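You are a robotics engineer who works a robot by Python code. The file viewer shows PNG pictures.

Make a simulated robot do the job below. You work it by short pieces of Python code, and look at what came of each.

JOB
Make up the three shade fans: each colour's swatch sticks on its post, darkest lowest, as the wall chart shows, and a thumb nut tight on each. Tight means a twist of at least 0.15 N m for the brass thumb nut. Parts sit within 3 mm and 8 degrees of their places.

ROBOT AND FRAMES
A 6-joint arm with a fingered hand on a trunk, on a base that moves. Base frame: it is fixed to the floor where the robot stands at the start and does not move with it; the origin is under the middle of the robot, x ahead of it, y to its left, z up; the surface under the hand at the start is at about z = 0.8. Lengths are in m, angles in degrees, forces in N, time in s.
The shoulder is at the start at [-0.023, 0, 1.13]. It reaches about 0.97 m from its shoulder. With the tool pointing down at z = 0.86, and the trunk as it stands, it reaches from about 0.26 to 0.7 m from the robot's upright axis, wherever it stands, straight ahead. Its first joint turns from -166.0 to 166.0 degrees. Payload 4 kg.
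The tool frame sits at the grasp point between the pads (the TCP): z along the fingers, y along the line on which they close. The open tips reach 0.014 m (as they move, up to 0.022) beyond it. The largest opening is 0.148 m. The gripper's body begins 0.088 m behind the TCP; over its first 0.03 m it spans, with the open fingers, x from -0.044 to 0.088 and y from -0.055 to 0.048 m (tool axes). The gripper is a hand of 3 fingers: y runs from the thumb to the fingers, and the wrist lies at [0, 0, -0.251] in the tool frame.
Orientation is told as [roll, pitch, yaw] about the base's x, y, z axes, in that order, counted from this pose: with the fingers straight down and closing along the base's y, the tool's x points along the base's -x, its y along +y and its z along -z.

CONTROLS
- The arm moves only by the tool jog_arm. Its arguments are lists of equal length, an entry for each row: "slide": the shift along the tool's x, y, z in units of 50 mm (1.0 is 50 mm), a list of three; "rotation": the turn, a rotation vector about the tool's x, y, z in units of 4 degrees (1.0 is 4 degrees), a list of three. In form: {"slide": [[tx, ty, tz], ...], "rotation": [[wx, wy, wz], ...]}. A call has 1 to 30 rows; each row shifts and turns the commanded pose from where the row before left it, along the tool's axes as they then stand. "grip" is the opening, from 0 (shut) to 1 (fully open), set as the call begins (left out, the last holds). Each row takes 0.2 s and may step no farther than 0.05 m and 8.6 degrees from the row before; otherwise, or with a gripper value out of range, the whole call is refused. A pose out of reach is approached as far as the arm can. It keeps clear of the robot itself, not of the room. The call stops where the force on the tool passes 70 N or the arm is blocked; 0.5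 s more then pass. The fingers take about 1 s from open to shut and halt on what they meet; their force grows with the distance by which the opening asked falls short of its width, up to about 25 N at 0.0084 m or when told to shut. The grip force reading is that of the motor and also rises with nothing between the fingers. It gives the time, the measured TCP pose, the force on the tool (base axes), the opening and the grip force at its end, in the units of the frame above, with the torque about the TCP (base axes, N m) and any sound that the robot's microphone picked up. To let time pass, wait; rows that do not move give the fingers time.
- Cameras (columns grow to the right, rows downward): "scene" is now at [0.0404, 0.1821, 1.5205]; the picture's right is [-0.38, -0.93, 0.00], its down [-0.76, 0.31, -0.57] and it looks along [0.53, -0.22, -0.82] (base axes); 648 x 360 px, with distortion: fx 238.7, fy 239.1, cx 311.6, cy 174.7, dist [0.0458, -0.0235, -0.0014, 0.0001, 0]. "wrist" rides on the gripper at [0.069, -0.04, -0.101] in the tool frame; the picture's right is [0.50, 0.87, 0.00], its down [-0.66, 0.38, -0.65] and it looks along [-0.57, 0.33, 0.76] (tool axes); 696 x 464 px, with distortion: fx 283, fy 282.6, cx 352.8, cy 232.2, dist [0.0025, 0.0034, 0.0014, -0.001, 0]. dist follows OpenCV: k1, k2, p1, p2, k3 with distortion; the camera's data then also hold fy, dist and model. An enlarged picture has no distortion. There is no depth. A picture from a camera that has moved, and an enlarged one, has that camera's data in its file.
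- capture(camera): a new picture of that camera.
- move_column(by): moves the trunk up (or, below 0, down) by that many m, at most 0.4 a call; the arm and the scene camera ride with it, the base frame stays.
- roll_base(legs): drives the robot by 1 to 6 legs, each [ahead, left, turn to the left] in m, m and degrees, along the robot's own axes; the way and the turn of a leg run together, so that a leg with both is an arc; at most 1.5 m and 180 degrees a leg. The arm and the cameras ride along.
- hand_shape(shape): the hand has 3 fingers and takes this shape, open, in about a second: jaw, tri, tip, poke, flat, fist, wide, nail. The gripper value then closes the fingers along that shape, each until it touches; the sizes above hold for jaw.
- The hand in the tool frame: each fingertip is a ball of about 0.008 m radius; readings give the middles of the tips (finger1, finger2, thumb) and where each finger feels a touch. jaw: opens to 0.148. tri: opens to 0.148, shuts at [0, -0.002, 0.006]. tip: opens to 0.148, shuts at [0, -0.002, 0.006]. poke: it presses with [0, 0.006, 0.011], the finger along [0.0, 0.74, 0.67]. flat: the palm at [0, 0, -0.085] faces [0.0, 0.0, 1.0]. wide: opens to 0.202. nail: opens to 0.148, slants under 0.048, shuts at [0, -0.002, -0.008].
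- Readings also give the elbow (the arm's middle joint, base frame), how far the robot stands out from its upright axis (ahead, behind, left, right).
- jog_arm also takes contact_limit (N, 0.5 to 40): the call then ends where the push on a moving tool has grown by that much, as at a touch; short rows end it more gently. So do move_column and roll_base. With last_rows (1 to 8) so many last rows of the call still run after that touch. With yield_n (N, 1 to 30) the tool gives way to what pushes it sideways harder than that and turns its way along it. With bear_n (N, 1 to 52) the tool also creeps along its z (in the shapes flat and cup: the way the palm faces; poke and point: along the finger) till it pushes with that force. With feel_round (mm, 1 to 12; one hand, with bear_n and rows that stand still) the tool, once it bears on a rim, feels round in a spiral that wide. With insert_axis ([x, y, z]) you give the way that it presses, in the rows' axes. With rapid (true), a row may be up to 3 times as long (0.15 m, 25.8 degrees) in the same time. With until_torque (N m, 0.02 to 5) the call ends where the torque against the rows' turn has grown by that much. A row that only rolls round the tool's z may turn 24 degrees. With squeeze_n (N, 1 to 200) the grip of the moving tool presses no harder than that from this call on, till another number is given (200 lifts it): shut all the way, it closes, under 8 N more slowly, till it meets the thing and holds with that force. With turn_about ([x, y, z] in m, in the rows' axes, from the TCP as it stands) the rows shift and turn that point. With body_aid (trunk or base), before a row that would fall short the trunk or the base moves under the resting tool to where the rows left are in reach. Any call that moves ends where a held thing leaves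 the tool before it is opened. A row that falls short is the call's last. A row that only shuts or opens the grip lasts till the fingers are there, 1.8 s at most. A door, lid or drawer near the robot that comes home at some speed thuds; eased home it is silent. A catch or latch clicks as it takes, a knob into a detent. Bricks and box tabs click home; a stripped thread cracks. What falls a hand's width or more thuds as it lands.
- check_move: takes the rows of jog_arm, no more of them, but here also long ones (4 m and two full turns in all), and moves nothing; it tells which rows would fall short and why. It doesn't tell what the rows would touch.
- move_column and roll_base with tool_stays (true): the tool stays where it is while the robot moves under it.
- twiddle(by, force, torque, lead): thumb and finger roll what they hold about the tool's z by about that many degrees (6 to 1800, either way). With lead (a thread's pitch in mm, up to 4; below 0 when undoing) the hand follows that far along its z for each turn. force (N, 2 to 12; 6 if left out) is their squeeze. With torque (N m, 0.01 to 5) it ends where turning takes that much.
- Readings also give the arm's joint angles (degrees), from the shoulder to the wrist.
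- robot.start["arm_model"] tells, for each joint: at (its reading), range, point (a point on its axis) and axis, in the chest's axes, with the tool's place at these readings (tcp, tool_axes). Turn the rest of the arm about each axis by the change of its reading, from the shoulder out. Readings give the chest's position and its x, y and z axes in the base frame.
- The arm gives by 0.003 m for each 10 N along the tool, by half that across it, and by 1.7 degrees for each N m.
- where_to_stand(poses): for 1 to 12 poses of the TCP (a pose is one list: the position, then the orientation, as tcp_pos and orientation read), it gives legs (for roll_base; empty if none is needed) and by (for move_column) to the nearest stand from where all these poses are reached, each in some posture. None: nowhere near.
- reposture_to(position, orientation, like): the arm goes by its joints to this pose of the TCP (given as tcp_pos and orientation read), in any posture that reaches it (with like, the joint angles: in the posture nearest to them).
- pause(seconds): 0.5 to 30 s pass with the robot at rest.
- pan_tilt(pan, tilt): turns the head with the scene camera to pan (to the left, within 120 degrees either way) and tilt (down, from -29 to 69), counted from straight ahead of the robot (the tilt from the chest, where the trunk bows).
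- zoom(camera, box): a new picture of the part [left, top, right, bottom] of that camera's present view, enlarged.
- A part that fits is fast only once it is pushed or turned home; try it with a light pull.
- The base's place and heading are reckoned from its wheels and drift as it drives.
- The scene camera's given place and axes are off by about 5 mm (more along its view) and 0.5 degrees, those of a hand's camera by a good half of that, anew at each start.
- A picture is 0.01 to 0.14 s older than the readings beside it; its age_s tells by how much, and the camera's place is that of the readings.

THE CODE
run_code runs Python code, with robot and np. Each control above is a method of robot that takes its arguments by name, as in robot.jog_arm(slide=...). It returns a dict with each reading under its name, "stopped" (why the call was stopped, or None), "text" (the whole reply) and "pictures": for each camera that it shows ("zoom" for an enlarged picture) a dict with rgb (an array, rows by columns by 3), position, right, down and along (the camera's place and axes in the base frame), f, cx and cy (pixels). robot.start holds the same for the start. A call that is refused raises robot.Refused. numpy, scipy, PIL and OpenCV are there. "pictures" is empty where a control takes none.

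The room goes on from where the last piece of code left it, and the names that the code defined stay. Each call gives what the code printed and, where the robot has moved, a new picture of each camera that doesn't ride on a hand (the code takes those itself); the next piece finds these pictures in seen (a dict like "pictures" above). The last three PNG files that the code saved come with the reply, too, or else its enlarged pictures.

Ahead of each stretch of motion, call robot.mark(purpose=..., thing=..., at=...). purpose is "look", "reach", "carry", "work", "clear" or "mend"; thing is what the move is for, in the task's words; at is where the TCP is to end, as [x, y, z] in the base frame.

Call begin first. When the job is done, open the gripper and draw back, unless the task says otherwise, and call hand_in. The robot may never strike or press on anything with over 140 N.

Request:
begin()

```text
The code runs in /workdir/runs/start0.
time: 0.0
tcp_pos: [0.3443, -0.2253, 1.0857]
orientation: [0.0, 0.0, -0.2]
force: [-0.7, 0.1, -1.0]
ft_torque: [0.0, 0.01, -0.05]
finger_gap: 0.1479
gripper_force: 0.1
shape: jaw
fingertips: [[0.0706, 0.0408, 0.0061], [-0.0703, 0.0415, 0.0063], [-0.0004, -0.0811, 0.0062]]
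joint angles: [33.8, 6.2, 0.0, 109.5, 4.8, 58.2, -126.1]
elbow: [0.0861, -0.0446, 1.4853]
trunk travel left (down, up): [-0.279, 0.038]
robot x, y, heading: [0.0013, -0.0005, -0.1]
stands out: [0.426, 0.275, 0.353, 0.317]
chest position: [-0.0534, -0.0001, 1.1334]
chest axes: [[0.9918, 0.0, -0.128], [0.0, 1.0, 0.0], [0.128, 0.0, 0.9918]]
head pan, tilt: [-22.2, 55.3]
at 0 s; pictures: scene
```

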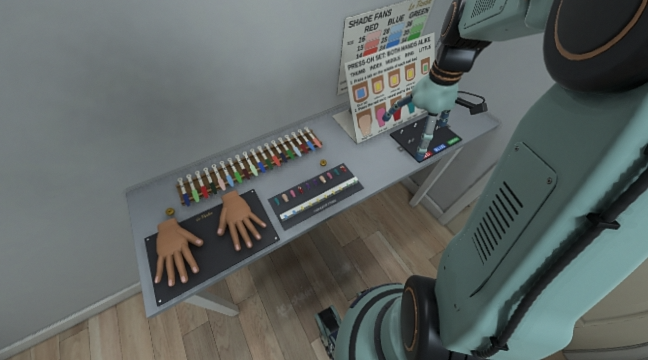

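```python
import numpy as np, json
from PIL import Image
print(robot.start.keys())
print(robot.start['arm_model'])
p=robot.start['pictures']['scene']
print({k:v for k,v in p.items() if k!='rgb'})
def save(p,name,scale=1):
    im=Image.fromarray(np.asarray(p['rgb']).astype(np.uint8))
    if scale!=1: im=im.resize((int(im.width*scale),int(im.height*scale)),Image.LANCZOS)
    im.save(name)
z1=robot.zoom(camera='scene',box=[165,115,335,215])
z2=robot.zoom(camera='scene',box=[325,0,485,90])
z3=robot.zoom(camera='scene',box=[370,100,490,170])
print(z1['text'])
print({k:v for k,v in z1['pictures']['zoom'].items() if k!='rgb'}, z1['pictures']['zoom']['rgb'].shape)
```

```text
dict_keys(['stopped', 'text', 'time', 'tcp_pos', 'orientation', 'force', 'ft_torque', 'finger_gap', 'gripper_force', 'shape', 'fingertips', 'joint angles', 'elbow', 'trunk travel left (down, up)', 'robot x, y, heading', 'stands out', 'chest position', 'chest axes', 'head pan, tilt', 'pictures', 'arm_model'])
{'at': [33.82, 6.21, 0.0, 109.54, 4.82, 58.2, -126.15], 'range': [[-164.0, 164.0], [-84.0, 118.0], [0.0, 0.0], [2.0, 147.0], [-164.0, 164.0], [-115.0, 115.0], [-172.0, 172.0]], 'point': [[0.03, 0.0, -0.1675], [0.03, 0.0, 0.0], [0.0401, -0.0068, 0.1117], [0.0951, -0.0436, 0.3681], [0.1915, -0.1082, 0.3543], [0.3674, -0.226, 0.2522], [0.3764, -0.226, 0.1827]], 'axis': [[0.0, 0.0, -1.0], [0.5565, 0.8308, 0.0], [0.0, 0.0, 0.0], [0.5565, 0.8308, 0.0], [0.7483, -0.5012, -0.4345], [0.5849, 0.8076, 0.0757], [0.1283, 0.0001, -0.9917]], 'slides': [False, False, False, False, False, False, False], 'tcp': [0.3996, -0.226, 0.0035], 'tool_axes': [[-0.9917, -0.0001, -0.1283], [-0.0001, 1.0, 0.0001], [0.1283, 0.0001, -0.9917]]}
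{'position': array([0.0404, 0.1821, 1.5205]), 'right': array([-0.3777, -0.9259,  0.    ]), 'down': array([-0.7609,  0.3104, -0.5698]), 'along': array([ 0.5276, -0.2152, -0.8218]), 'f': 238.7, 'cx': 311.6, 'cy': 174.7, 'fy': 239.1, 'dist': array([ 0.0458, -0.0235, -0.0014,  0.0001,  0.    ]), 'model': 'radial', 'age_s': 0.094}
3.61 times; it has an f, cx and cy of its own
{'position': array([0.0404, 0.1821, 1.5205]), 'right': array([-0.3777, -0.9259,  0.    ]), 'down': array([-0.7609,  0.3104, -0.5698]), 'along': array([ 0.5276, -0.2152, -0.8218]), 'f': 862.0, 'cx': 542.9, 'cy': 214.2, 'age_s': 0.094} (359, 648, 3)
at 0 s; pictures: 002_zoom.png, 003_zoom.png, 004_zoom.png
```

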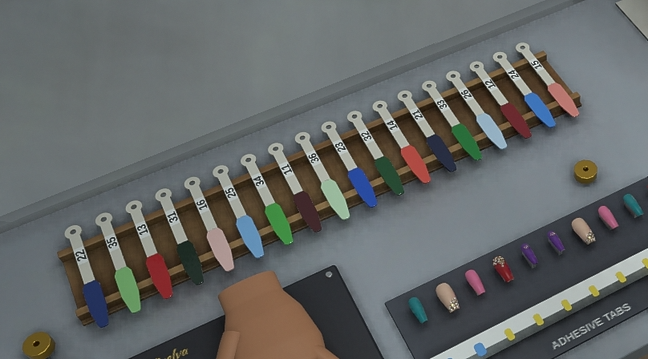

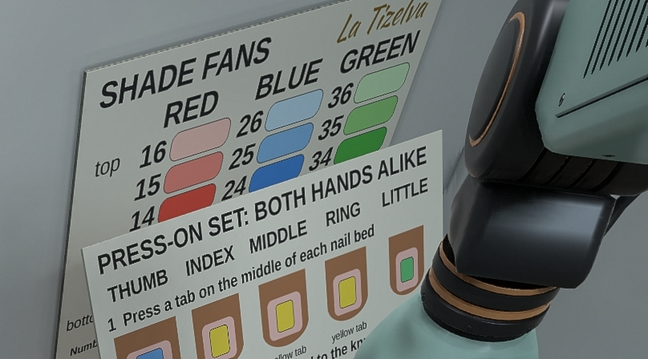

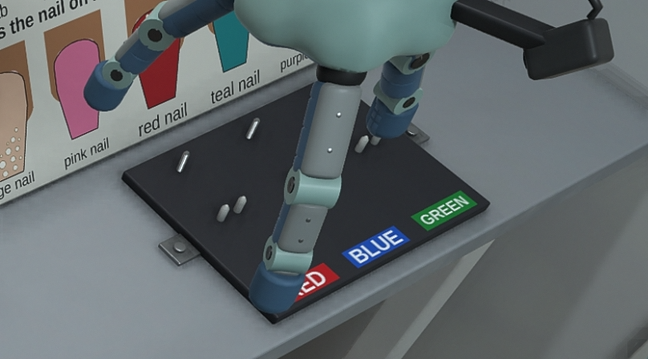

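```python
w=robot.capture(camera='wrist')
print(w['text'])
save(w['pictures']['wrist'],'w0.png',2)
print({k:v for k,v in w['pictures']['wrist'].items() if k!='rgb'})
z1=robot.zoom(camera='scene',box=[160,150,260,225]); save(z1['pictures']['zoom'],'a.png',2)
z2=robot.zoom(camera='scene',box=[240,115,340,180]); save(z2['pictures']['zoom'],'b.png',2)
```

```text
taken
{'position': array([ 0.2756, -0.2647,  1.1887]), 'right': array([-5.008e-01,  8.656e-01, -7.000e-04]), 'down': array([0.6549, 0.3794, 0.6536]), 'along': array([ 0.566 ,  0.3268, -0.7569]), 'f': 283.0, 'cx': 352.8, 'cy': 232.2, 'fy': 282.6, 'dist': array([ 0.0025,  0.0034,  0.0014, -0.001 ,  0.    ]), 'model': 'radial', 'age_s': 0.088}
at 0 s; pictures: w0.png, a.png, b.png
```

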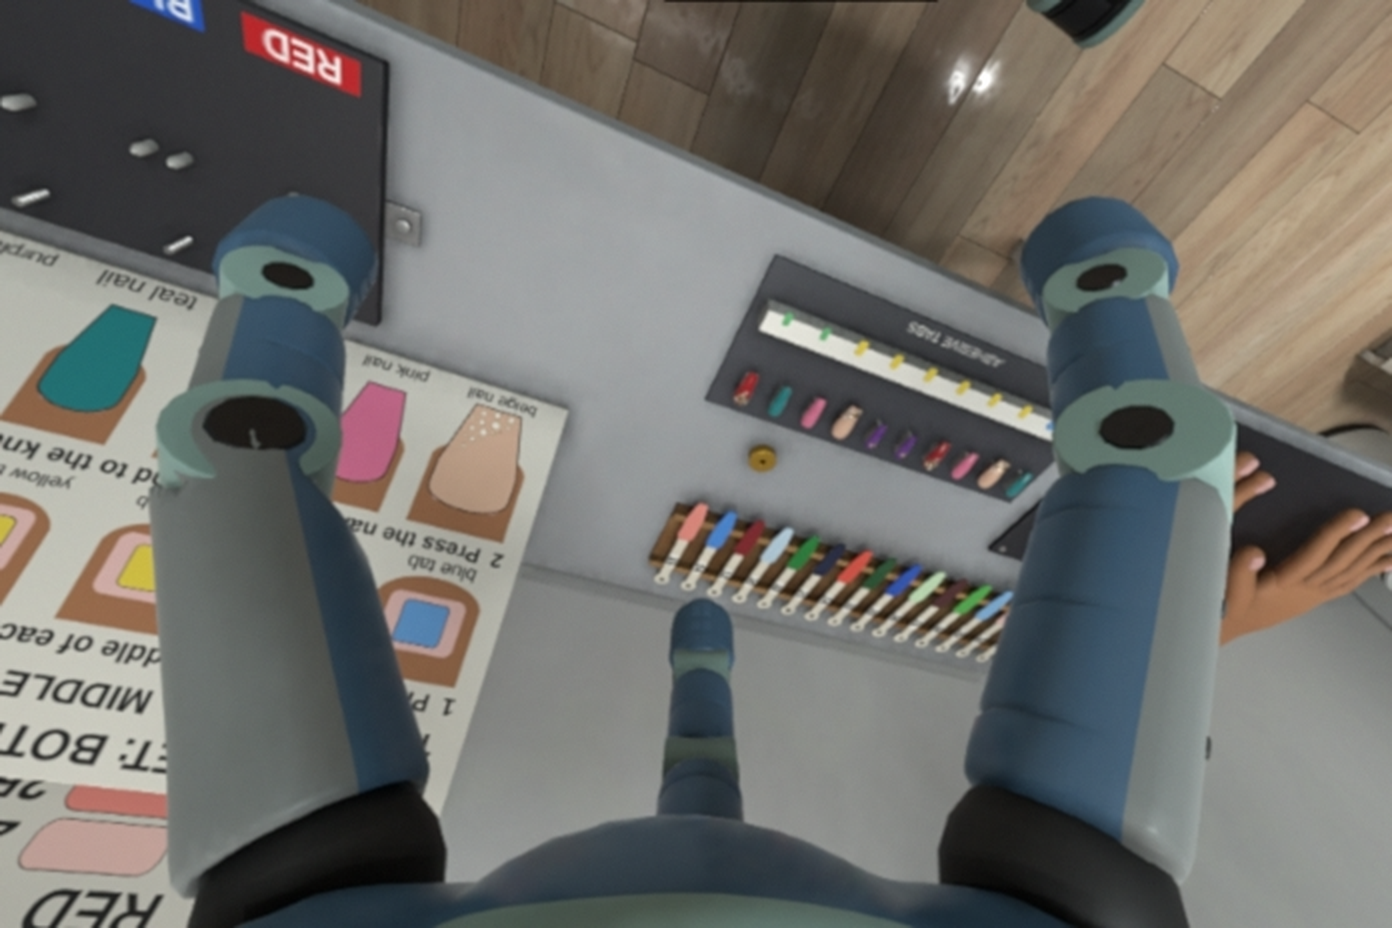

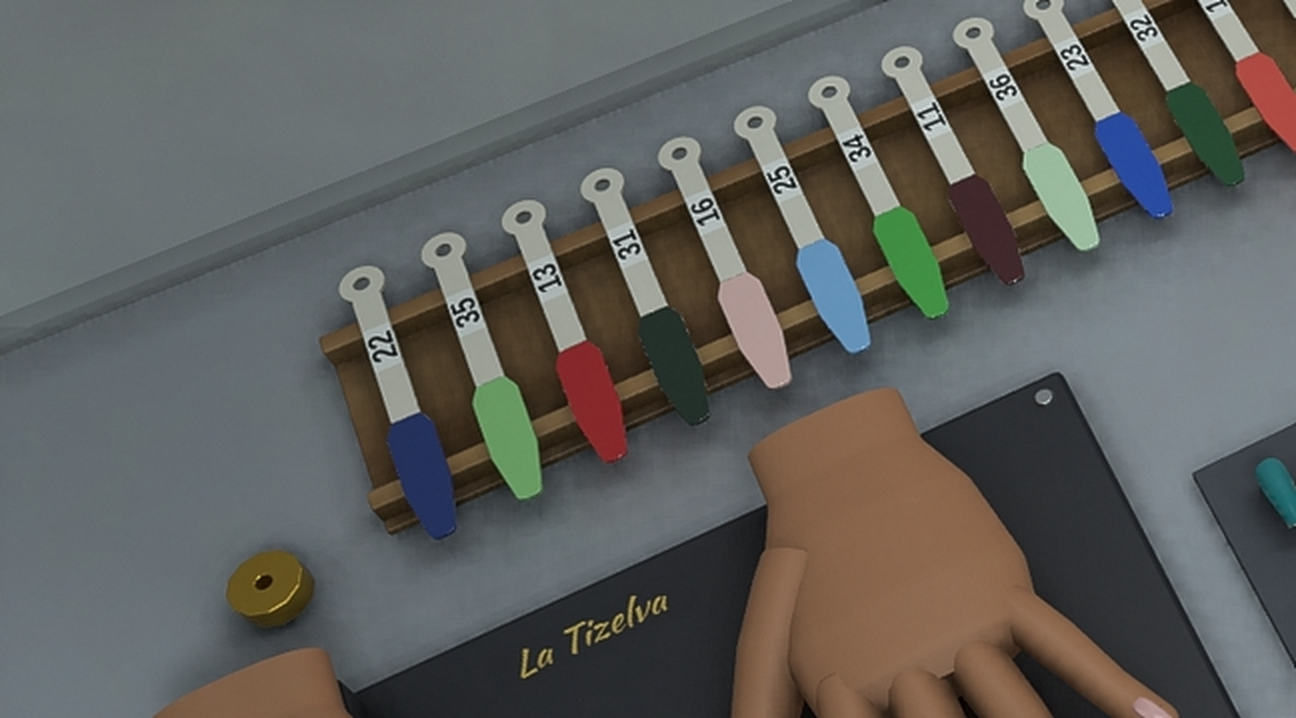

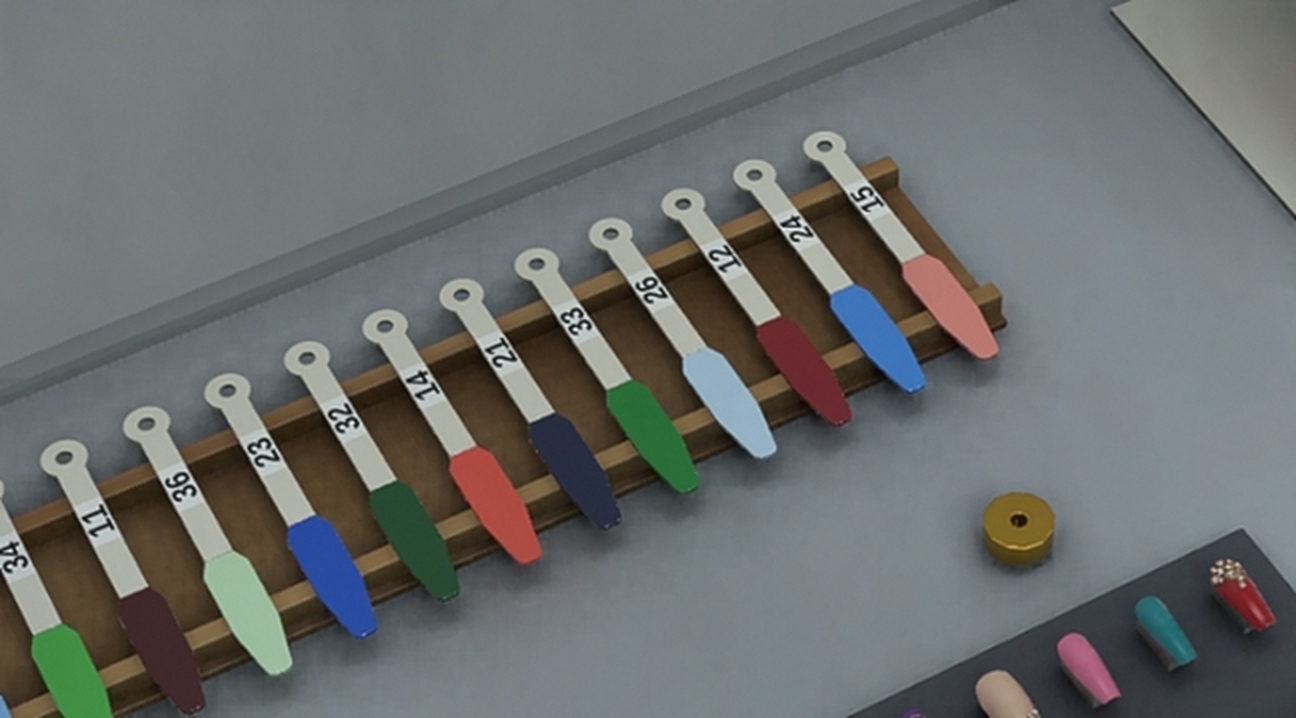

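```python
import cv2
def ray(p,u,v):
    fx=p['f']; fy=p.get('fy',fx)
    if 'dist' in p:
        K=np.array([[fx,0,p['cx']],[0,fy,p['cy']],[0,0,1.]])
        x,y=cv2.undistortPoints(np.array([[[u,v]]],float),K,np.array(p['dist'],float))[0,0]
    else:
        x=(u-p['cx'])/fx; y=(v-p['cy'])/fy
    d=np.array(p['along'])+x*np.array(p['right'])+y*np.array(p['down'])
    return np.array(p['position'],float), d/np.linalg.norm(d)
def onz(p,u,v,z):
    o,d=ray(p,u,v); return o+d*(z-o[2])/d[2]
def proj(p,X):
    X=np.atleast_2d(np.array(X,float))-p['position']
    c=np.stack([X@p['right'],X@p['down'],X@p['along']],1)
    fx=p['f']; fy=p.get('fy',fx)
    K=np.array([[fx,0,p['cx']],[0,fy,p['cy']],[0,0,1.]])
    uv,_=cv2.projectPoints(c,np.zeros(3),np.zeros(3),K,np.array(p.get('dist',np.zeros(5)),float))
    return uv[:,0]
def tri(obs):
    A=np.zeros((3,3)); b=np.zeros(3)
    rs=[ray(*o) for o in obs]
    for o,d in rs:
        M=np.eye(3)-np.outer(d,d); A+=M; b+=M@o
    X=np.linalg.solve(A,b)
    return X,[float(np.linalg.norm(np.cross(X-o,d))) for o,d in rs]
W0=w['pictures']['wrist']; Za=z1['pictures']['zoom']; Zb=z2['pictures']['zoom']
print('nut',tri([(W0,762/2,460/2),(Zb,1018/2,520/2)]))
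print('ring15',tri([(W0,662/2,578/2),(Zb,824/2,146/2)]))
print('tip15',tri([(W0,702/2,505/2),(Zb,988/2,356/2)]))
za=robot.zoom(camera='scene',box=[400,85,510,150]); save(za['pictures']['zoom'],'a.png',2)
zb=robot.zoom(camera='scene',box=[320,55,400,150]); save(zb['pictures']['zoom'],'b.png',2)
zc=robot.zoom(camera='scene',box=[115,170,295,325]); save(zc['pictures']['zoom'],'c.png',2)
```

```text
nut (array([ 0.52666963, -0.06406525,  0.81671807]), [0.0013727376763131875, 0.0013727376763131621])
ring15 (array([ 0.71100098, -0.06642845,  0.82056418]), [0.0015274218481355893, 0.0015274218481354032])
tip15 (array([ 0.59690238, -0.08304999,  0.81877877]), [0.0001738076443380678, 0.0001738076443379851])
at 0 s; pictures: a.png, b.png, c.png
```

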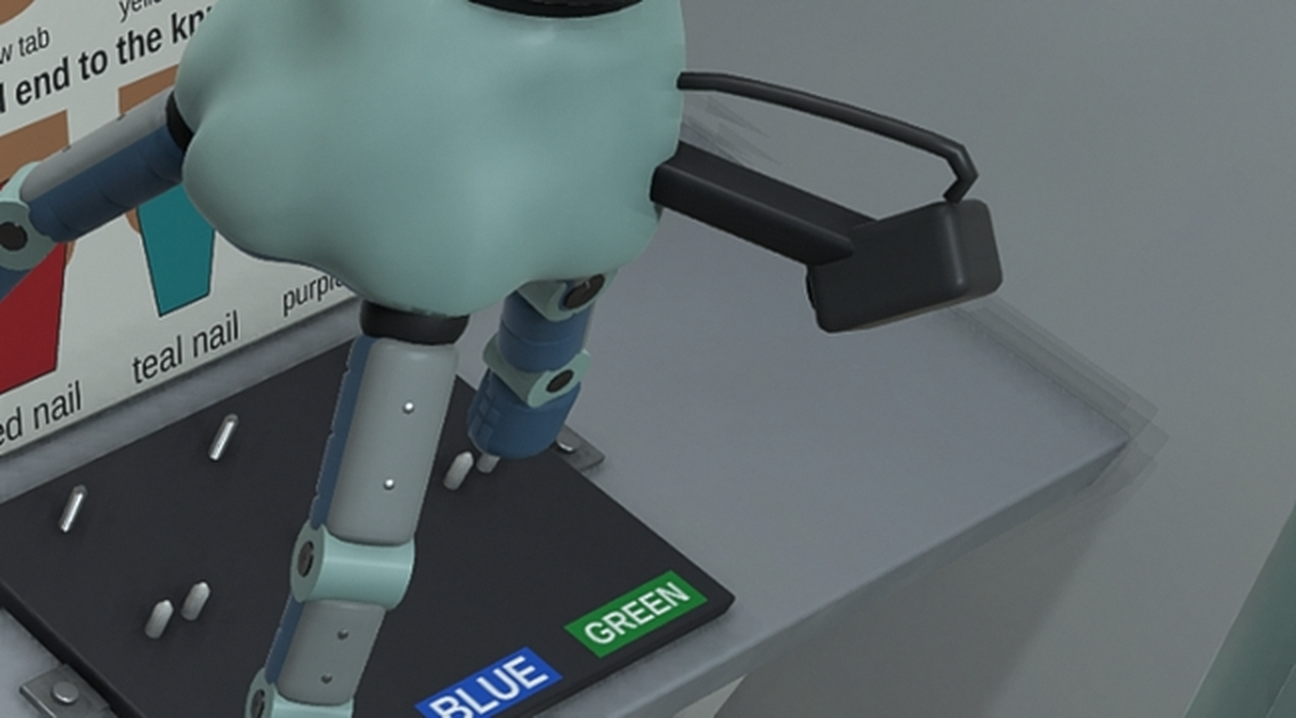

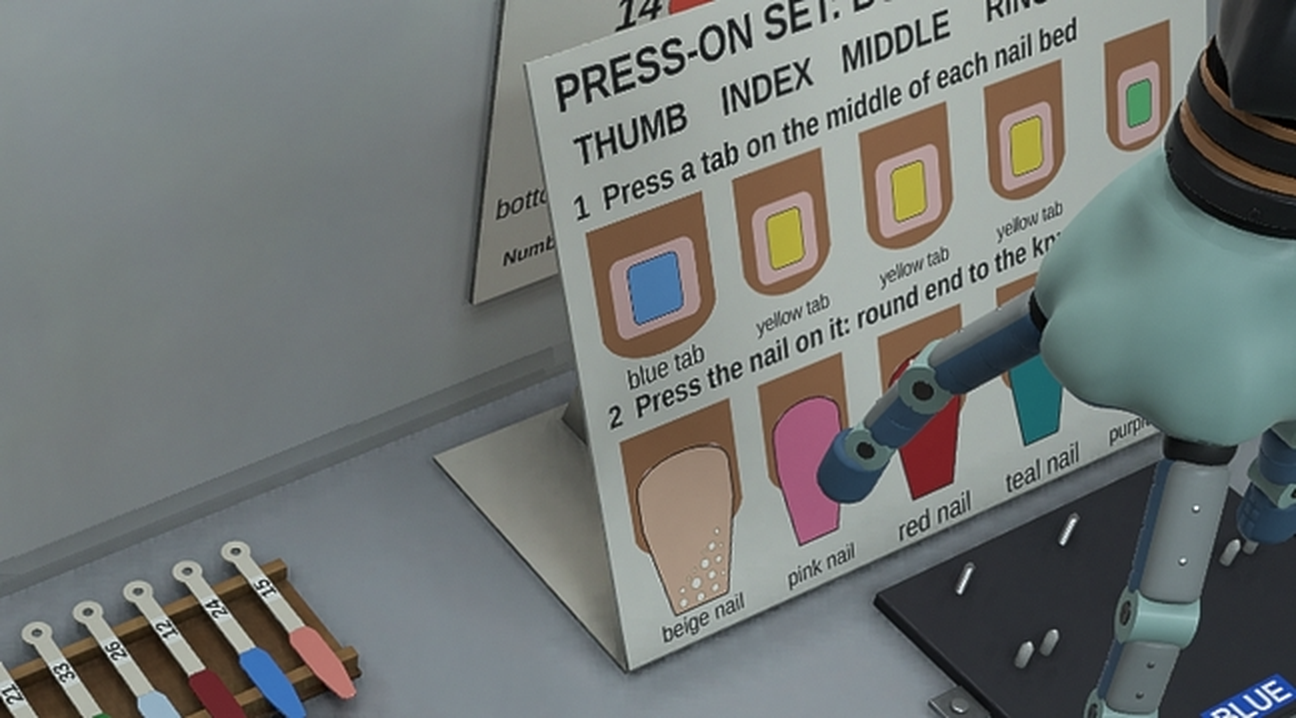

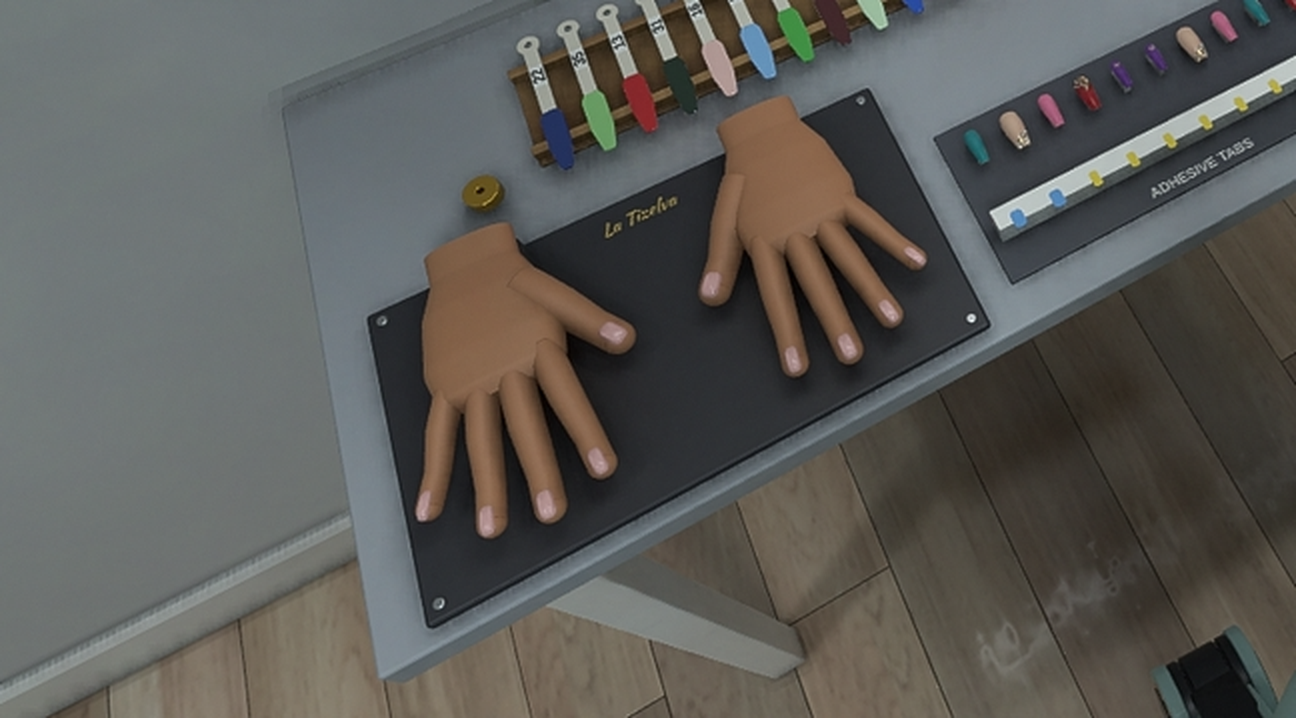

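```python
Zp=za['pictures']['zoom']; Zc=zb['pictures']['zoom']; Zh=zc['pictures']['zoom']
order=[22,35,13,31,16,25,34,11,36,23,32,14,21,33,26,12,24,15]
ra={22:(362,284),35:(443,250),13:(523,217),31:(602,185),16:(679,153),25:(754,122),34:(829,92),11:(902,62),36:(973,33)}
ta={22:(444,537),35:(530,497),13:(616,460),31:(700,422),16:(780,386),25:(860,350),34:(938,316),11:(1015,281),36:(1090,248),23:(1162,215),32:(1235,182)}
rb={11:(64,457),36:(146,424),23:(227,391),32:(306,358),14:(385,326),21:(461,295),33:(537,263),26:(611,233),12:(683,204),24:(754,175),15:(824,146)}
tb={11:(194,711),36:(282,673),23:(366,635),32:(450,598),14:(531,562),21:(612,526),33:(690,491),26:(766,457),12:(842,423),24:(917,389),15:(989,357)}
np.set_printoptions(precision=4,suppress=True,linewidth=160)
for n in order:
    r=onz(Za,ra[n][0]/2,ra[n][1]/2,0.82) if n in ra else onz(Zb,rb[n][0]/2,rb[n][1]/2,0.82)
    t=onz(Za,ta[n][0]/2,ta[n][1]/2,0.82) if n in ta else onz(Zb,tb[n][0]/2,tb[n][1]/2,0.82)
    print(n,r,t,np.linalg.norm(r-t).round(4),np.degrees(np.arctan2(*(r-t)[[1,0]])).round(1))
print('blue post base',tri([(W0,167/2,249/2),(Zp,216/2,457/2)]))
print('blue post top',tri([(W0,190/2,238/2),(Zp,232/2,418/2)]))
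print('post2 base',tri([(W0,15/2,203/2),(Zp,216/2,457/2)]))
print('post1 base',tri([(W0,167/2,249/2),(Zp,65/2,529/2)]))
print('post1 top',tri([(W0,190/2,239/2),(Zp,81/2,489/2)]))
print('post1 base b',tri([(W0,190/2,239/2),(Zp,65/2,529/2)]))
print('post1 top b',tri([(W0,167/2,249/2),(Zp,81/2,489/2)]))
print('screw',tri([(W0,404/2,225/2),(Zp,65/2,692/2)]))
print('chart corner',tri([(W0,568/2,408/2),(Zc,628/2,668/2)]))
print('chart top',onz(Zc,524/2,62/2,1.0),onz(Zc,524/2,62/2,1.05),onz(Zc,524/2,62/2,1.1))
for uv in [(127,191),(147,317),(499,124)]:
    print(onz(p,*uv,0.8))
print('nutL',onz(Za,264/2,581/2,0.815))
```

```text
22 [0.6436 0.4307 0.82  ] [0.5254 0.4141 0.82  ] 0.1193 7.9
35 [0.648  0.4016 0.82  ] [0.5301 0.3851 0.82  ] 0.119 8.0
13 [0.6522 0.3723 0.82  ] [0.5337 0.3556 0.82  ] 0.1196 8.1
31 [0.6561 0.3429 0.82  ] [0.5381 0.326  0.82  ] 0.1192 8.2
16 [0.6604 0.3136 0.82  ] [0.5423 0.2972 0.82  ] 0.1193 7.9
25 [0.6646 0.2845 0.82  ] [0.5465 0.2679 0.82  ] 0.1192 8.0
34 [0.6683 0.2549 0.82  ] [0.5503 0.2388 0.82  ] 0.1192 7.8
11 [0.6725 0.2255 0.82  ] [0.5547 0.2093 0.82  ] 0.1189 7.9
36 [0.6765 0.1964 0.82  ] [0.5586 0.1801 0.82  ] 0.119 7.9
23 [0.6808 0.1671 0.82  ] [0.563  0.1514 0.82  ] 0.1188 7.6
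32 [0.6851 0.1379 0.82  ] [0.5674 0.1217 0.82  ] 0.1189 7.8
14 [0.6891 0.1083 0.82  ] [0.5707 0.0925 0.82  ] 0.1194 7.6
21 [0.6931 0.0792 0.82  ] [0.5748 0.063  0.82  ] 0.1194 7.8
33 [0.6976 0.0495 0.82  ] [0.579  0.0339 0.82  ] 0.1197 7.5
26 [0.7016 0.0202 0.82  ] [0.583  0.0051 0.82  ] 0.1195 7.3
12 [ 0.7054 -0.0088  0.82  ] [ 0.5872 -0.0243  0.82  ] 0.1192 7.5
24 [ 0.7094 -0.038   0.82  ] [ 0.5916 -0.0539  0.82  ] 0.1189 7.7
15 [ 0.7136 -0.0673  0.82  ] [ 0.5956 -0.0828  0.82  ] 0.119 7.5
blue post base (array([ 0.5738, -0.507 ,  0.7996]), [0.006194635421591228, 0.006194635421590967])
blue post top (array([ 0.5378, -0.4708,  0.8472]), [0.006441230530294848, 0.006441230530294594])
post2 base (array([ 0.8082, -0.8114,  0.5052]), [0.02595391847808239, 0.025953918478082125])
post1 base (array([ 0.7656, -0.6642,  0.5367]), [0.01844905937729645, 0.018449059377296448])
post1 top (array([ 0.7146, -0.6151,  0.6027]), [0.001325089971102263, 0.0013250899711021225])
post1 base b (array([ 0.7433, -0.6426,  0.5499]), [0.007297987198406291, 0.007297987198406199])
post1 top b (array([ 0.7499, -0.6494,  0.5715]), [0.008773218278601563, 0.008773218278601424])
screw (array([ 0.4798, -0.3722,  0.8106]), [0.001084103164730414, 0.0010841031647306435])
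chart corner (array([ 0.5658, -0.2283,  0.8088]), [0.0020844143454869903, 0.00208441434548695])
chart top [ 0.8105 -0.2664  1.    ] [ 0.7365 -0.2233  1.05  ] [ 0.6626 -0.1803  1.1   ]
[0.6793 0.6084 0.8   ]
[0.2513 0.5517 0.8   ]
[ 0.4442 -0.8331  0.8   ]
nutL [0.5346 0.474  0.815 ]
at 0 s; pictures: none, as the robot has not moved
```

```python
print('blue post base',tri([(W0,189/2,240/2),(Zp,216/2,457/2)]))
print('blue post top',tri([(W0,166/2,250/2),(Zp,232/2,418/2)]))
for nm,uv in dict(rp=(65,529),bp=(216,457),g1=(154,635),g2=(191,615),g5=(452,486),g6=(485,468),corner=(733,598)).items():
    print(nm,onz(Zp,uv[0]/2,uv[1]/2,0.812))
for nm,uv in dict(bp=(189,240),gp=(47,192),g3=(188,157),g4=(153,146),g5=(30,100),c1=(384,62),c2=(378,322)).items():
    print(nm,onz(W0,uv[0]/2,uv[1]/2,0.812))
zz=robot.zoom(camera='wrist',box=[0,0,220,170]); save(zz['pictures']['zoom'],'a.png',2)
zz2=robot.zoom(camera='wrist',box=[310,210,430,320]); save(zz2['pictures']['zoom'],'b.png',2)
help(robot.jog_arm)
print([m for m in dir(robot) if not m.startswith('_')])
```

```text
blue post base (array([ 0.5563, -0.4891,  0.8137]), [0.00024858269424602277, 0.0002485826942459278])
blue post top (array([ 0.5601, -0.4928,  0.8283]), [9.105709512267525e-06, 9.105709512380982e-06])
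rp [ 0.547  -0.4166  0.812 ]
bp [ 0.5572 -0.4905  0.812 ]
g1 [ 0.4909 -0.416   0.812 ]
g2 [ 0.4939 -0.434   0.812 ]
g5 [ 0.5113 -0.5627  0.812 ]
g6 [ 0.5143 -0.5802  0.812 ]
corner [ 0.4271 -0.6197  0.812 ]
bp [ 0.5578 -0.4902  0.812 ]
gp [ 0.5674 -0.5635  0.812 ]
g3 [ 0.5014 -0.4898  0.812 ]
g4 [ 0.5049 -0.5072  0.812 ]
g5 [ 0.5122 -0.5637  0.812 ]
c1 [ 0.394 -0.398  0.812]
c2 [ 0.5578 -0.3745  0.812 ]
Help on function call in module __main__:

call(**given)

['Refused', 'start']
at 0 s; pictures: a.png, b.png
```

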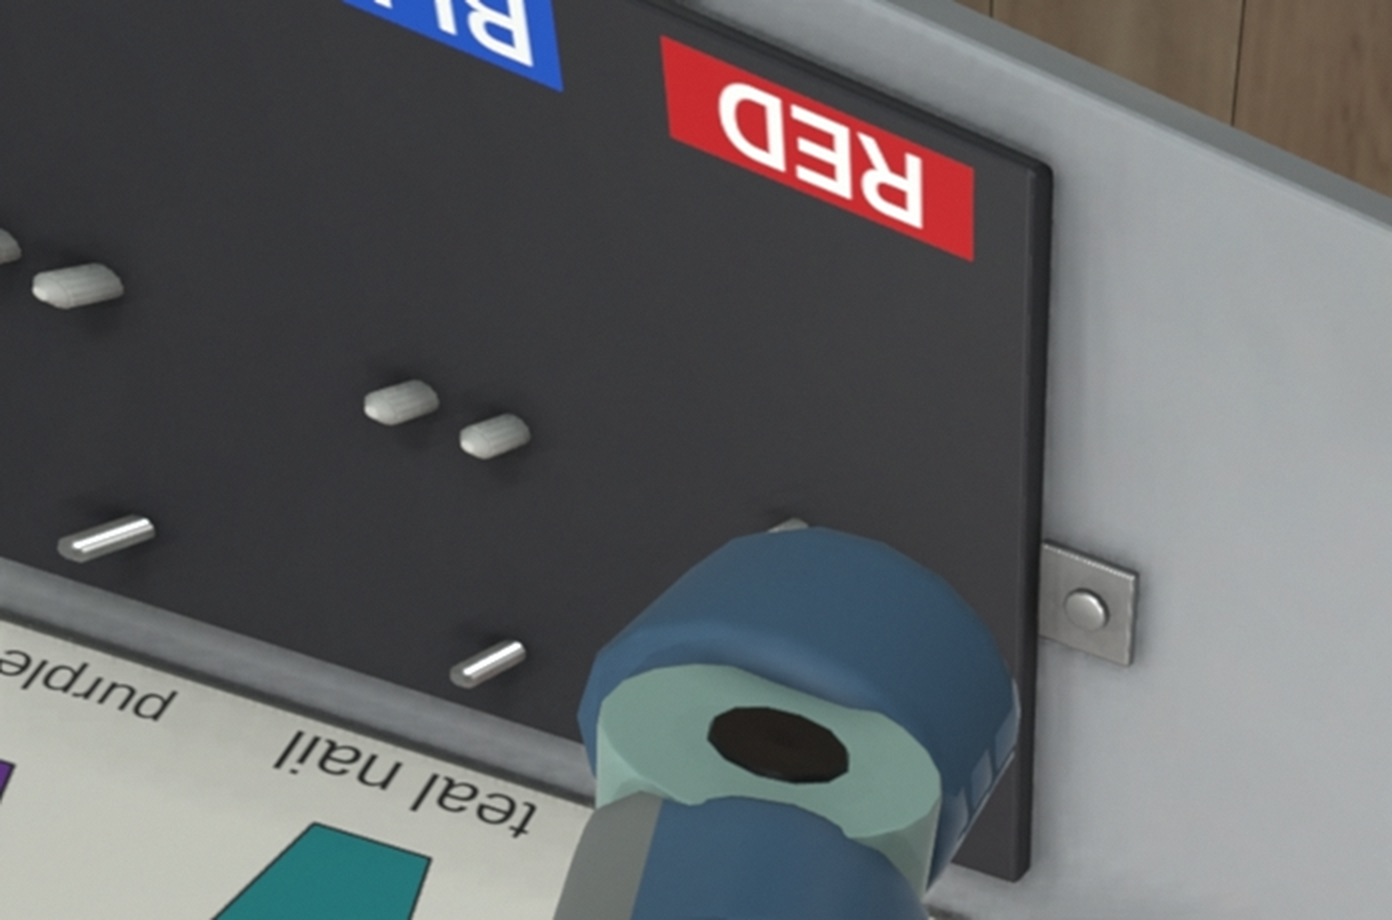

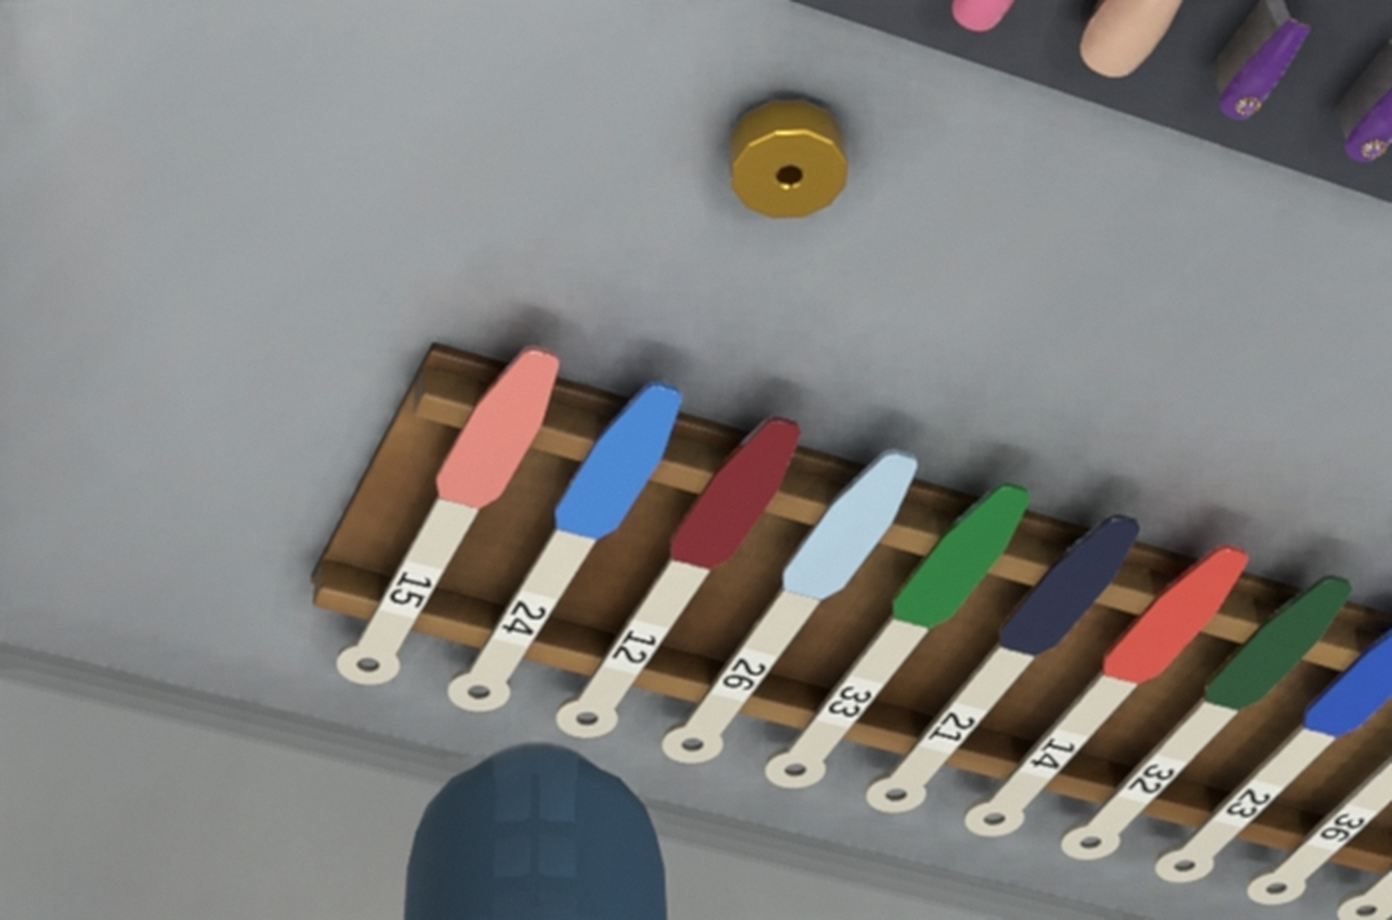

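```python
from scipy.spatial.transform import Rotation as Rot
TH=np.radians(7.9)
U=np.array([np.cos(TH),np.sin(TH),0]); V=np.array([-np.sin(TH),np.cos(TH),0]); Z=np.array([0,0,1.])
def uv(X): return np.array([X[0]*U[0]+X[1]*U[1],X[0]*V[0]+X[1]*V[1],X[2] if len(X)>2 else 0])
def xy(u,v,z): return u*U+v*V+z*Z
for nm,X in dict(r22=(0.6436,0.4307),r15=(0.7136,-0.0673),rp=(0.547,-0.4166),gp=(0.5674,-0.5635),nutL=(0.5346,0.474),nutM=(0.5267,-0.064),chart=(0.5658,-0.2283),e1=(0.2513,0.5517),e2=(0.4442,-0.8331),back=(0.6793,0.6084)).items(): print(nm,uv(X))
for yaw in (8,-172):
    poses=[list(xy(0.66,0.337,0.82))+[0,0,yaw],list(xy(0.66,0.337,0.88))+[0,0,yaw],list(xy(0.595,0.395,0.81))+[0,0,yaw],list(xy(0.484,-0.638,0.83))+[0,0,yaw],list(xy(0.484,-0.638,0.88))+[0,0,yaw],list(xy(0.66,-0.165,0.82))+[0,0,yaw]]
    poses=[[float(a) for a in q] for q in poses]
    r=robot.where_to_stand(poses=poses); print(r['text'])
zz=robot.zoom(camera='scene',box=[280,230,500,360]); save(zz['pictures']['zoom'],'a.png',2)
```

```text
r22 [0.6967 0.3382 0.    ]
r15 [ 0.6976 -0.1647  0.    ]
rp [ 0.4845 -0.4878  0.    ]
gp [ 0.4846 -0.6361  0.    ]
nutL [0.5947 0.396  0.    ]
nutM [ 0.5129 -0.1358  0.    ]
chart [ 0.5291 -0.3039  0.    ]
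e1 [0.3247 0.5119 0.    ]
e2 [ 0.3255 -0.8862  0.    ]
back [0.7565 0.5093 0.    ]
legs: [[0.225, 0.0, 0.0]]
by: 0.0
legs: [[0.375, -0.075, 0.0], [0.0, 0.0, 15.0]]
by: -0.2
at 0 s; pictures: scene, a.png
```

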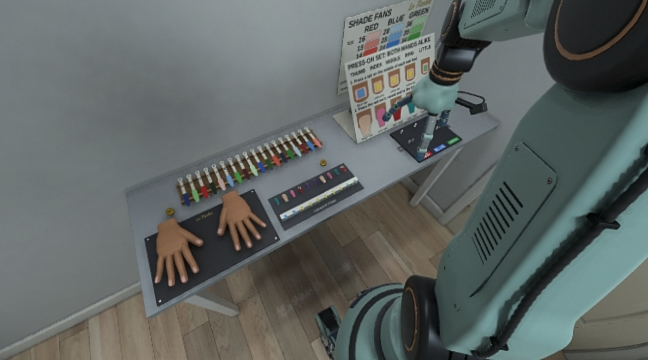

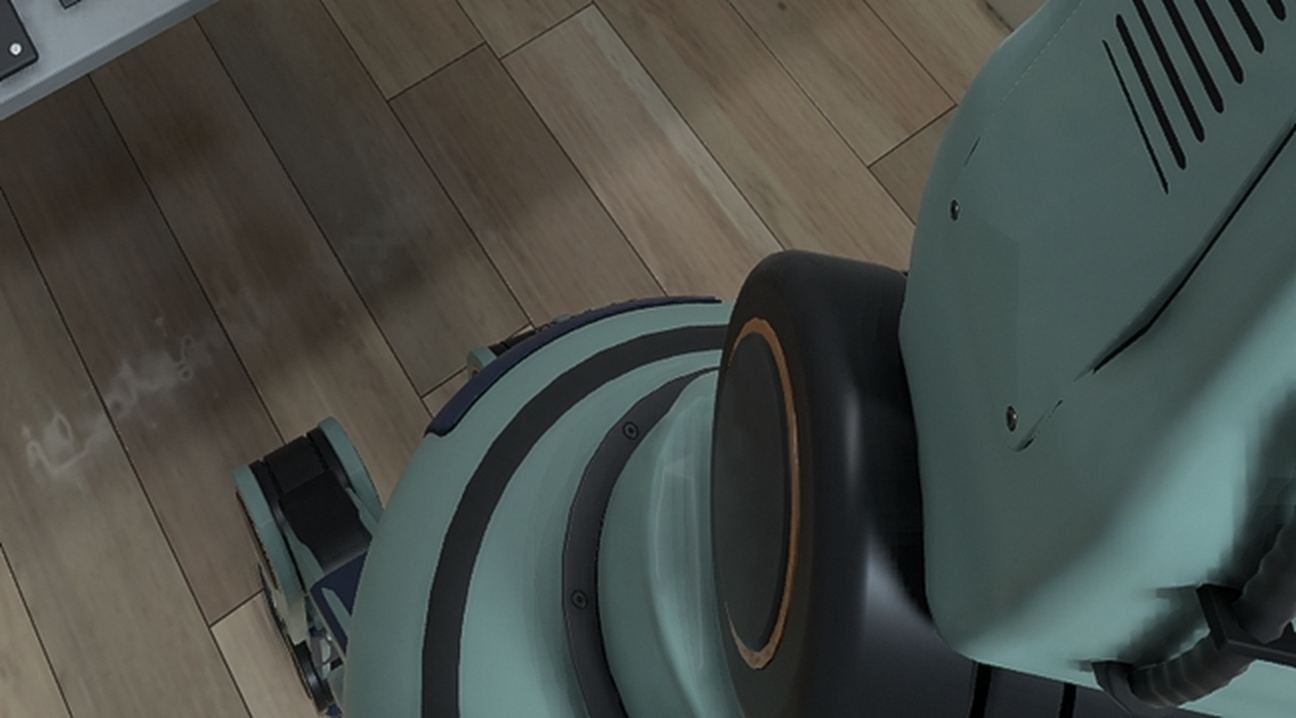

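```python
Zt=zz['pictures']['zoom']
for z in (0.95,0.85,0.75,0.6):
    print(z,[onz(Zt,a/2,b/2,z)[:2].round(3).tolist() for a,b in [(345,700),(370,540),(430,430),(520,350),(620,305),(720,298)]])
print('wheel',[onz(Zt,a/2,b/2,0.1)[:2].round(3).tolist() for a,b in [(235,468),(330,418),(470,355)]])
AM=robot.start['arm_model']
def fk_chest(q):
    T=np.eye(4)
    for i in range(7):
        ax=np.array(AM['axis'][i]); 
        if np.linalg.norm(ax)<1e-6: continue
        ax=ax/np.linalg.norm(ax); pt=np.array(AM['point'][i])
        R=Rot.from_rotvec(ax*np.radians(q[i]-AM['at'][i])).as_matrix()
        M=np.eye(4); M[:3,:3]=R; M[:3,3]=pt-R@pt
        T=T@M
    M=np.eye(4); M[:3,:3]=np.array(AM['tool_axes']).T; M[:3,3]=AM['tcp']
    return T@M
R0=np.diag([-1.,1.,-1.])
def Rof(o): return Rot.from_euler('xyz',o,degrees=True).as_matrix()@R0
def oof(R): return Rot.from_matrix(R@R0.T).as_euler('xyz',degrees=True)
from scipy.optimize import least_squares
def ik(P,R,cp,cA,q0):
    C=np.array(cA).T
    Pc=C.T@(np.array(P)-cp); Rc=C.T@R
    idx=[0,1,3,4,5,6]
    def f(x):
        q=np.zeros(7); q[idx]=x; T=fk_chest(q)
        return np.r_[(T[:3,3]-Pc)*10,Rot.from_matrix(T[:3,:3]@Rc.T).as_rotvec()]
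    lo=np.array(AM['range'])[idx,0]; hi=np.array(AM['range'])[idx,1]
    s=least_squares(f,np.clip(np.array(q0,float)[idx],lo+.1,hi-.1),bounds=(lo,hi))
    return s.x.round(1),round(float(np.linalg.norm(s.fun))*100,2)
cp=np.array(robot.start['chest position']); cA=robot.start['chest axes']
print(ik(robot.start['tcp_pos'],Rof(robot.start['orientation']),cp,cA,AM['at']))
for sh in [(0.12,-0.05),(0.15,-0.06),(0.18,-0.06)]:
  print(sh)
  for yaw,j7 in((8,-100),(-172,80)):
    for P in [xy(0.66,0.337,0.82),xy(0.62,0.337,0.82),xy(0.595,0.395,0.81),xy(0.484,-0.638,0.83),xy(0.45,-0.638,0.83),xy(0.66,-0.165,0.82)]:
        print(yaw,uv(P),ik(P,Rof([0,0,yaw]),cp+np.array([sh[0],sh[1],0]),cA,[0,40,0,60,0,60,j7]))
```

```text
0.95 [[0.005, 0.15], [0.043, 0.122], [0.066, 0.085], [0.077, 0.041], [0.076, -0.004], [0.064, -0.042]]
0.85 [[-0.002, 0.144], [0.043, 0.111], [0.07, 0.068], [0.083, 0.016], [0.083, -0.036], [0.068, -0.081]]
0.75 [[-0.008, 0.138], [0.044, 0.1], [0.075, 0.052], [0.09, -0.009], [0.089, -0.069], [0.072, -0.12]]
0.6 [[-0.018, 0.13], [0.044, 0.084], [0.081, 0.026], [0.099, -0.046], [0.098, -0.118], [0.078, -0.179]]
wheel [[0.144, 0.122], [0.148, 0.024], [0.146, -0.123]]
(array([  33.6,    6.3,  109.5,    4.8,   58.2, -125.7]), 0.0)
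(0.12, -0.05)
8 [0.66  0.337 0.82 ] (array([-42.7,  69.4,  41.7,  -5.6,  63.6, -53.1]), 0.0)
8 [0.62  0.337 0.82 ] (array([-44.6,  62.2,  57.6,  -6.3,  55.1, -50. ]), 0.0)
8 [0.595 0.395 0.81 ] (array([-49.7,  67.4,  49.3,  -6.6,  58.7, -45.1]), 0.0)
8 [ 0.484 -0.638  0.83 ] (array([  47.4,   68.9,   41.9,    6. ,   64.3, -147.8]), 0.0)
8 [ 0.45  -0.638  0.83 ] (array([  49.8,   64.5,   51.8,    6.5,   59.1, -150.9]), 0.0)
8 [ 0.66  -0.165  0.82 ] (array([   2.2,   48. ,   84.8,    0.4,   39.9, -100.5]), 0.0)
-172 [0.66  0.337 0.82 ] (array([-42.7,  69.4,  41.7,  -5.6,  63.6, 126.9]), 0.0)
-172 [0.62  0.337 0.82 ] (array([-44.6,  62.2,  57.6,  -6.3,  55.1, 130. ]), 0.0)
-172 [0.595 0.395 0.81 ] (array([-49.7,  67.4,  49.3,  -6.6,  58.7, 134.9]), 0.0)
-172 [ 0.484 -0.638  0.83 ] (array([47.4, 68.9, 41.9,  6. , 64.3, 32.2]), 0.0)
-172 [ 0.45  -0.638  0.83 ] (array([49.8, 64.5, 51.8,  6.5, 59.1, 29.1]), 0.0)
-172 [ 0.66  -0.165  0.82 ] (array([ 2.2, 48. , 84.7,  0.4, 39.9, 79.5]), 0.0)
(0.15, -0.06)
8 [0.66  0.337 0.82 ] (array([-45. ,  65.9,  49.7,  -6. ,  59.3, -50.1]), 0.0)
8 [0.62  0.337 0.82 ] (array([-47.1,  60. ,  62.9,  -6.8,  52.3, -47. ]), 0.0)
8 [0.595 0.395 0.81 ] (array([-52.2,  65.3,  54.4,  -7. ,  56. , -42.1]), 0.0)
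8 [ 0.484 -0.638  0.83 ] (array([  48.7,   62.6,   55.7,    6.6,   57. , -150.1]), 0.0)
8 [ 0.45  -0.638  0.83 ] (array([  51.2,   59.6,   62.8,    7.2,   53.2, -153.3]), 0.0)
8 [ 0.66  -0.165  0.82 ] (array([  1.3,  44.7,  92.5,   0.3,  35.5, -99.5]), 0.0)
-172 [0.66  0.337 0.82 ] (array([-45. ,  65.9,  49.7,  -6. ,  59.3, 129.8]), 0.0)
-172 [0.62  0.337 0.82 ] (array([-47.1,  60. ,  62.9,  -6.8,  52.3, 133. ]), 0.0)
-172 [0.595 0.395 0.81 ] (array([-52.2,  65.3,  54.4,  -7. ,  56. , 137.9]), 0.0)
-172 [ 0.484 -0.638  0.83 ] (array([48.7, 62.6, 55.7,  6.6, 57. , 29.9]), 0.0)
-172 [ 0.45  -0.638  0.83 ] (array([51.2, 59.6, 62.8,  7.2, 53.2, 26.7]), 0.0)
-172 [ 0.66  -0.165  0.82 ] (array([ 1.3, 44.7, 92.5,  0.3, 35.5, 80.5]), 0.0)
(0.18, -0.06)
8 [0.66  0.337 0.82 ] (array([-46.8,  61.8,  58.8,  -6.6,  54.4, -47.6]), 0.0)
8 [0.62  0.337 0.82 ] (array([-49.1,  57.1,  69.8,  -7.4,  48.5, -44.2]), 0.0)
8 [0.595 0.395 0.81 ] (array([-54.2,  62.2,  61.6,  -7.6,  52.1, -39.4]), 0.0)
8 [ 0.484 -0.638  0.83 ] (array([  50.7,   59.3,   63.3,    7.1,   52.9, -152.8]), 0.0)
8 [ 0.45  -0.638  0.83 ] (array([  53.3,   56.9,   69.2,    7.7,   49.8, -156.1]), 0.0)
8 [ 0.66  -0.165  0.82 ] (array([  1.4,  41.7,  99.5,   0.3,  31.4, -99.7]), 0.0)
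-172 [0.66  0.337 0.82 ] (array([-46.8,  61.8,  58.8,  -6.6,  54.4, 132.4]), 0.0)
-172 [0.62  0.337 0.82 ] (array([-49.1,  57.1,  69.8,  -7.4,  48.5, 135.8]), 0.0)
-172 [0.595 0.395 0.81 ] (array([-54.2,  62.2,  61.6,  -7.6,  52.1, 140.6]), 0.0)
-172 [ 0.484 -0.638  0.83 ] (array([50.7, 59.3, 63.3,  7.1, 52.9, 27.2]), 0.0)
-172 [ 0.45  -0.638  0.83 ] (array([53.3, 56.9, 69.2,  7.7, 49.8, 23.9]), 0.0)
-172 [ 0.66  -0.165  0.82 ] (array([ 1.4, 41.7, 99.5,  0.3, 31.4, 80.3]), 0.0)
at 0 s; pictures: none, as the robot has not moved
```

```python
r=robot.check_move(slide=[[0,0,0]],rotation=[[0,0,172/4]]); print(r['text'])
robot.mark(purpose='reach',thing='swatch stick 11',at=[0.494,-0.285,1.086])
r=robot.hand_shape(shape='nail'); print(r['text'])
r=robot.roll_base(legs=[[0.15,-0.06,0]]); print(r['text'])
last=r
```

```text
every row is in reach
fingertips at the last pose, as now bent (base frame): [[0.42, -0.257, 1.08], [0.279, -0.276, 1.08], [0.332, -0.145, 1.08]]
time: 0.9
tcp_pos: [0.3443, -0.2253, 1.0857]
orientation: [0.0, 0.0, -0.2]
force: [0.2, 0.3, -0.5]
ft_torque: [0.01, 0.0, -0.01]
finger_gap: 0.1479
gripper_force: 0.2
shape: nail
fingertips: [[0.0706, 0.0408, 0.0061], [-0.0703, 0.0415, 0.0063], [-0.0004, -0.0811, 0.0062]]
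joint angles: [33.8, 6.2, 0.0, 109.5, 4.8, 58.2, -126.1]
elbow: [0.0861, -0.0446, 1.4853]
trunk travel left (down, up): [-0.279, 0.038]
robot x, y, heading: [0.0013, -0.0005, -0.1]
stands out: [0.426, 0.275, 0.353, 0.317]
chest position: [-0.0534, -0.0001, 1.1334]
chest axes: [[0.9918, 0.0, -0.128], [0.0, 1.0, 0.0], [0.128, 0.0, 0.9918]]
head pan, tilt: [-22.2, 55.3]
time: 2.7
tcp_pos: [0.4921, -0.284, 1.0853]
orientation: [0.0, 0.0, -0.1]
force: [-0.1, 0.2, -0.5]
ft_torque: [0.05, 0.01, 0.0]
finger_gap: 0.1479
gripper_force: 0.1
shape: nail
fingertips: [[0.0706, 0.0408, 0.0061], [-0.0703, 0.0415, 0.0063], [-0.0004, -0.0811, 0.0062]]
joint angles: [33.8, 6.2, 0.0, 109.5, 4.8, 58.2, -126.1]
elbow: [0.2346, -0.103, 1.486]
trunk travel left (down, up): [-0.279, 0.038]
robot x, y, heading: [0.1494, -0.0569, 0.1]
stands out: [0.427, 0.275, 0.353, 0.317]
chest position: [0.0944, -0.0599, 1.1338]
chest axes: [[0.9917, 0.0018, -0.1286], [-0.0018, 1.0, 0.0003], [0.1286, 0.0, 0.9917]]
head pan, tilt: [-22.2, 55.3]
at 3 s; pictures: scene
```

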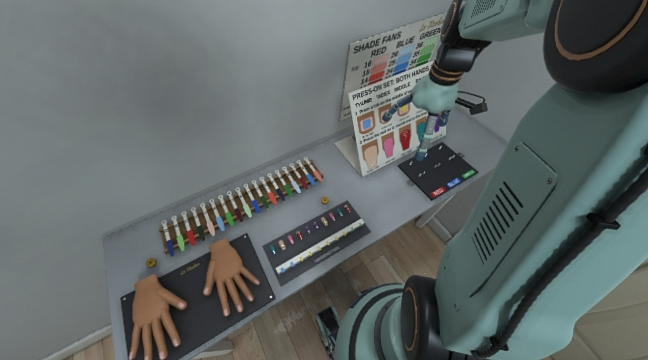

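```python
def zoom(cam,box,name=None,scale=2):
    z=robot.zoom(camera=cam,box=[int(round(b)) for b in box])['pictures']['zoom']
    if name: save(z,name,scale)
    return z
def cap(cam,name=None,scale=2):
    z=robot.capture(camera=cam)['pictures'][cam]
    if name: save(z,name,scale)
    return z
S1=seen['scene']
Zch=zoom('scene',[330,10,460,125],'a.png')
Zp1=zoom('scene',[385,130,493,205],'b.png')
W1=cap('wrist','c.png')
Zr1a=zoom('scene',[145,190,253,270]); Zr1b=zoom('scene',[232,150,340,222])
```

```text
at 3 s; pictures: a.png, b.png, c.png
```

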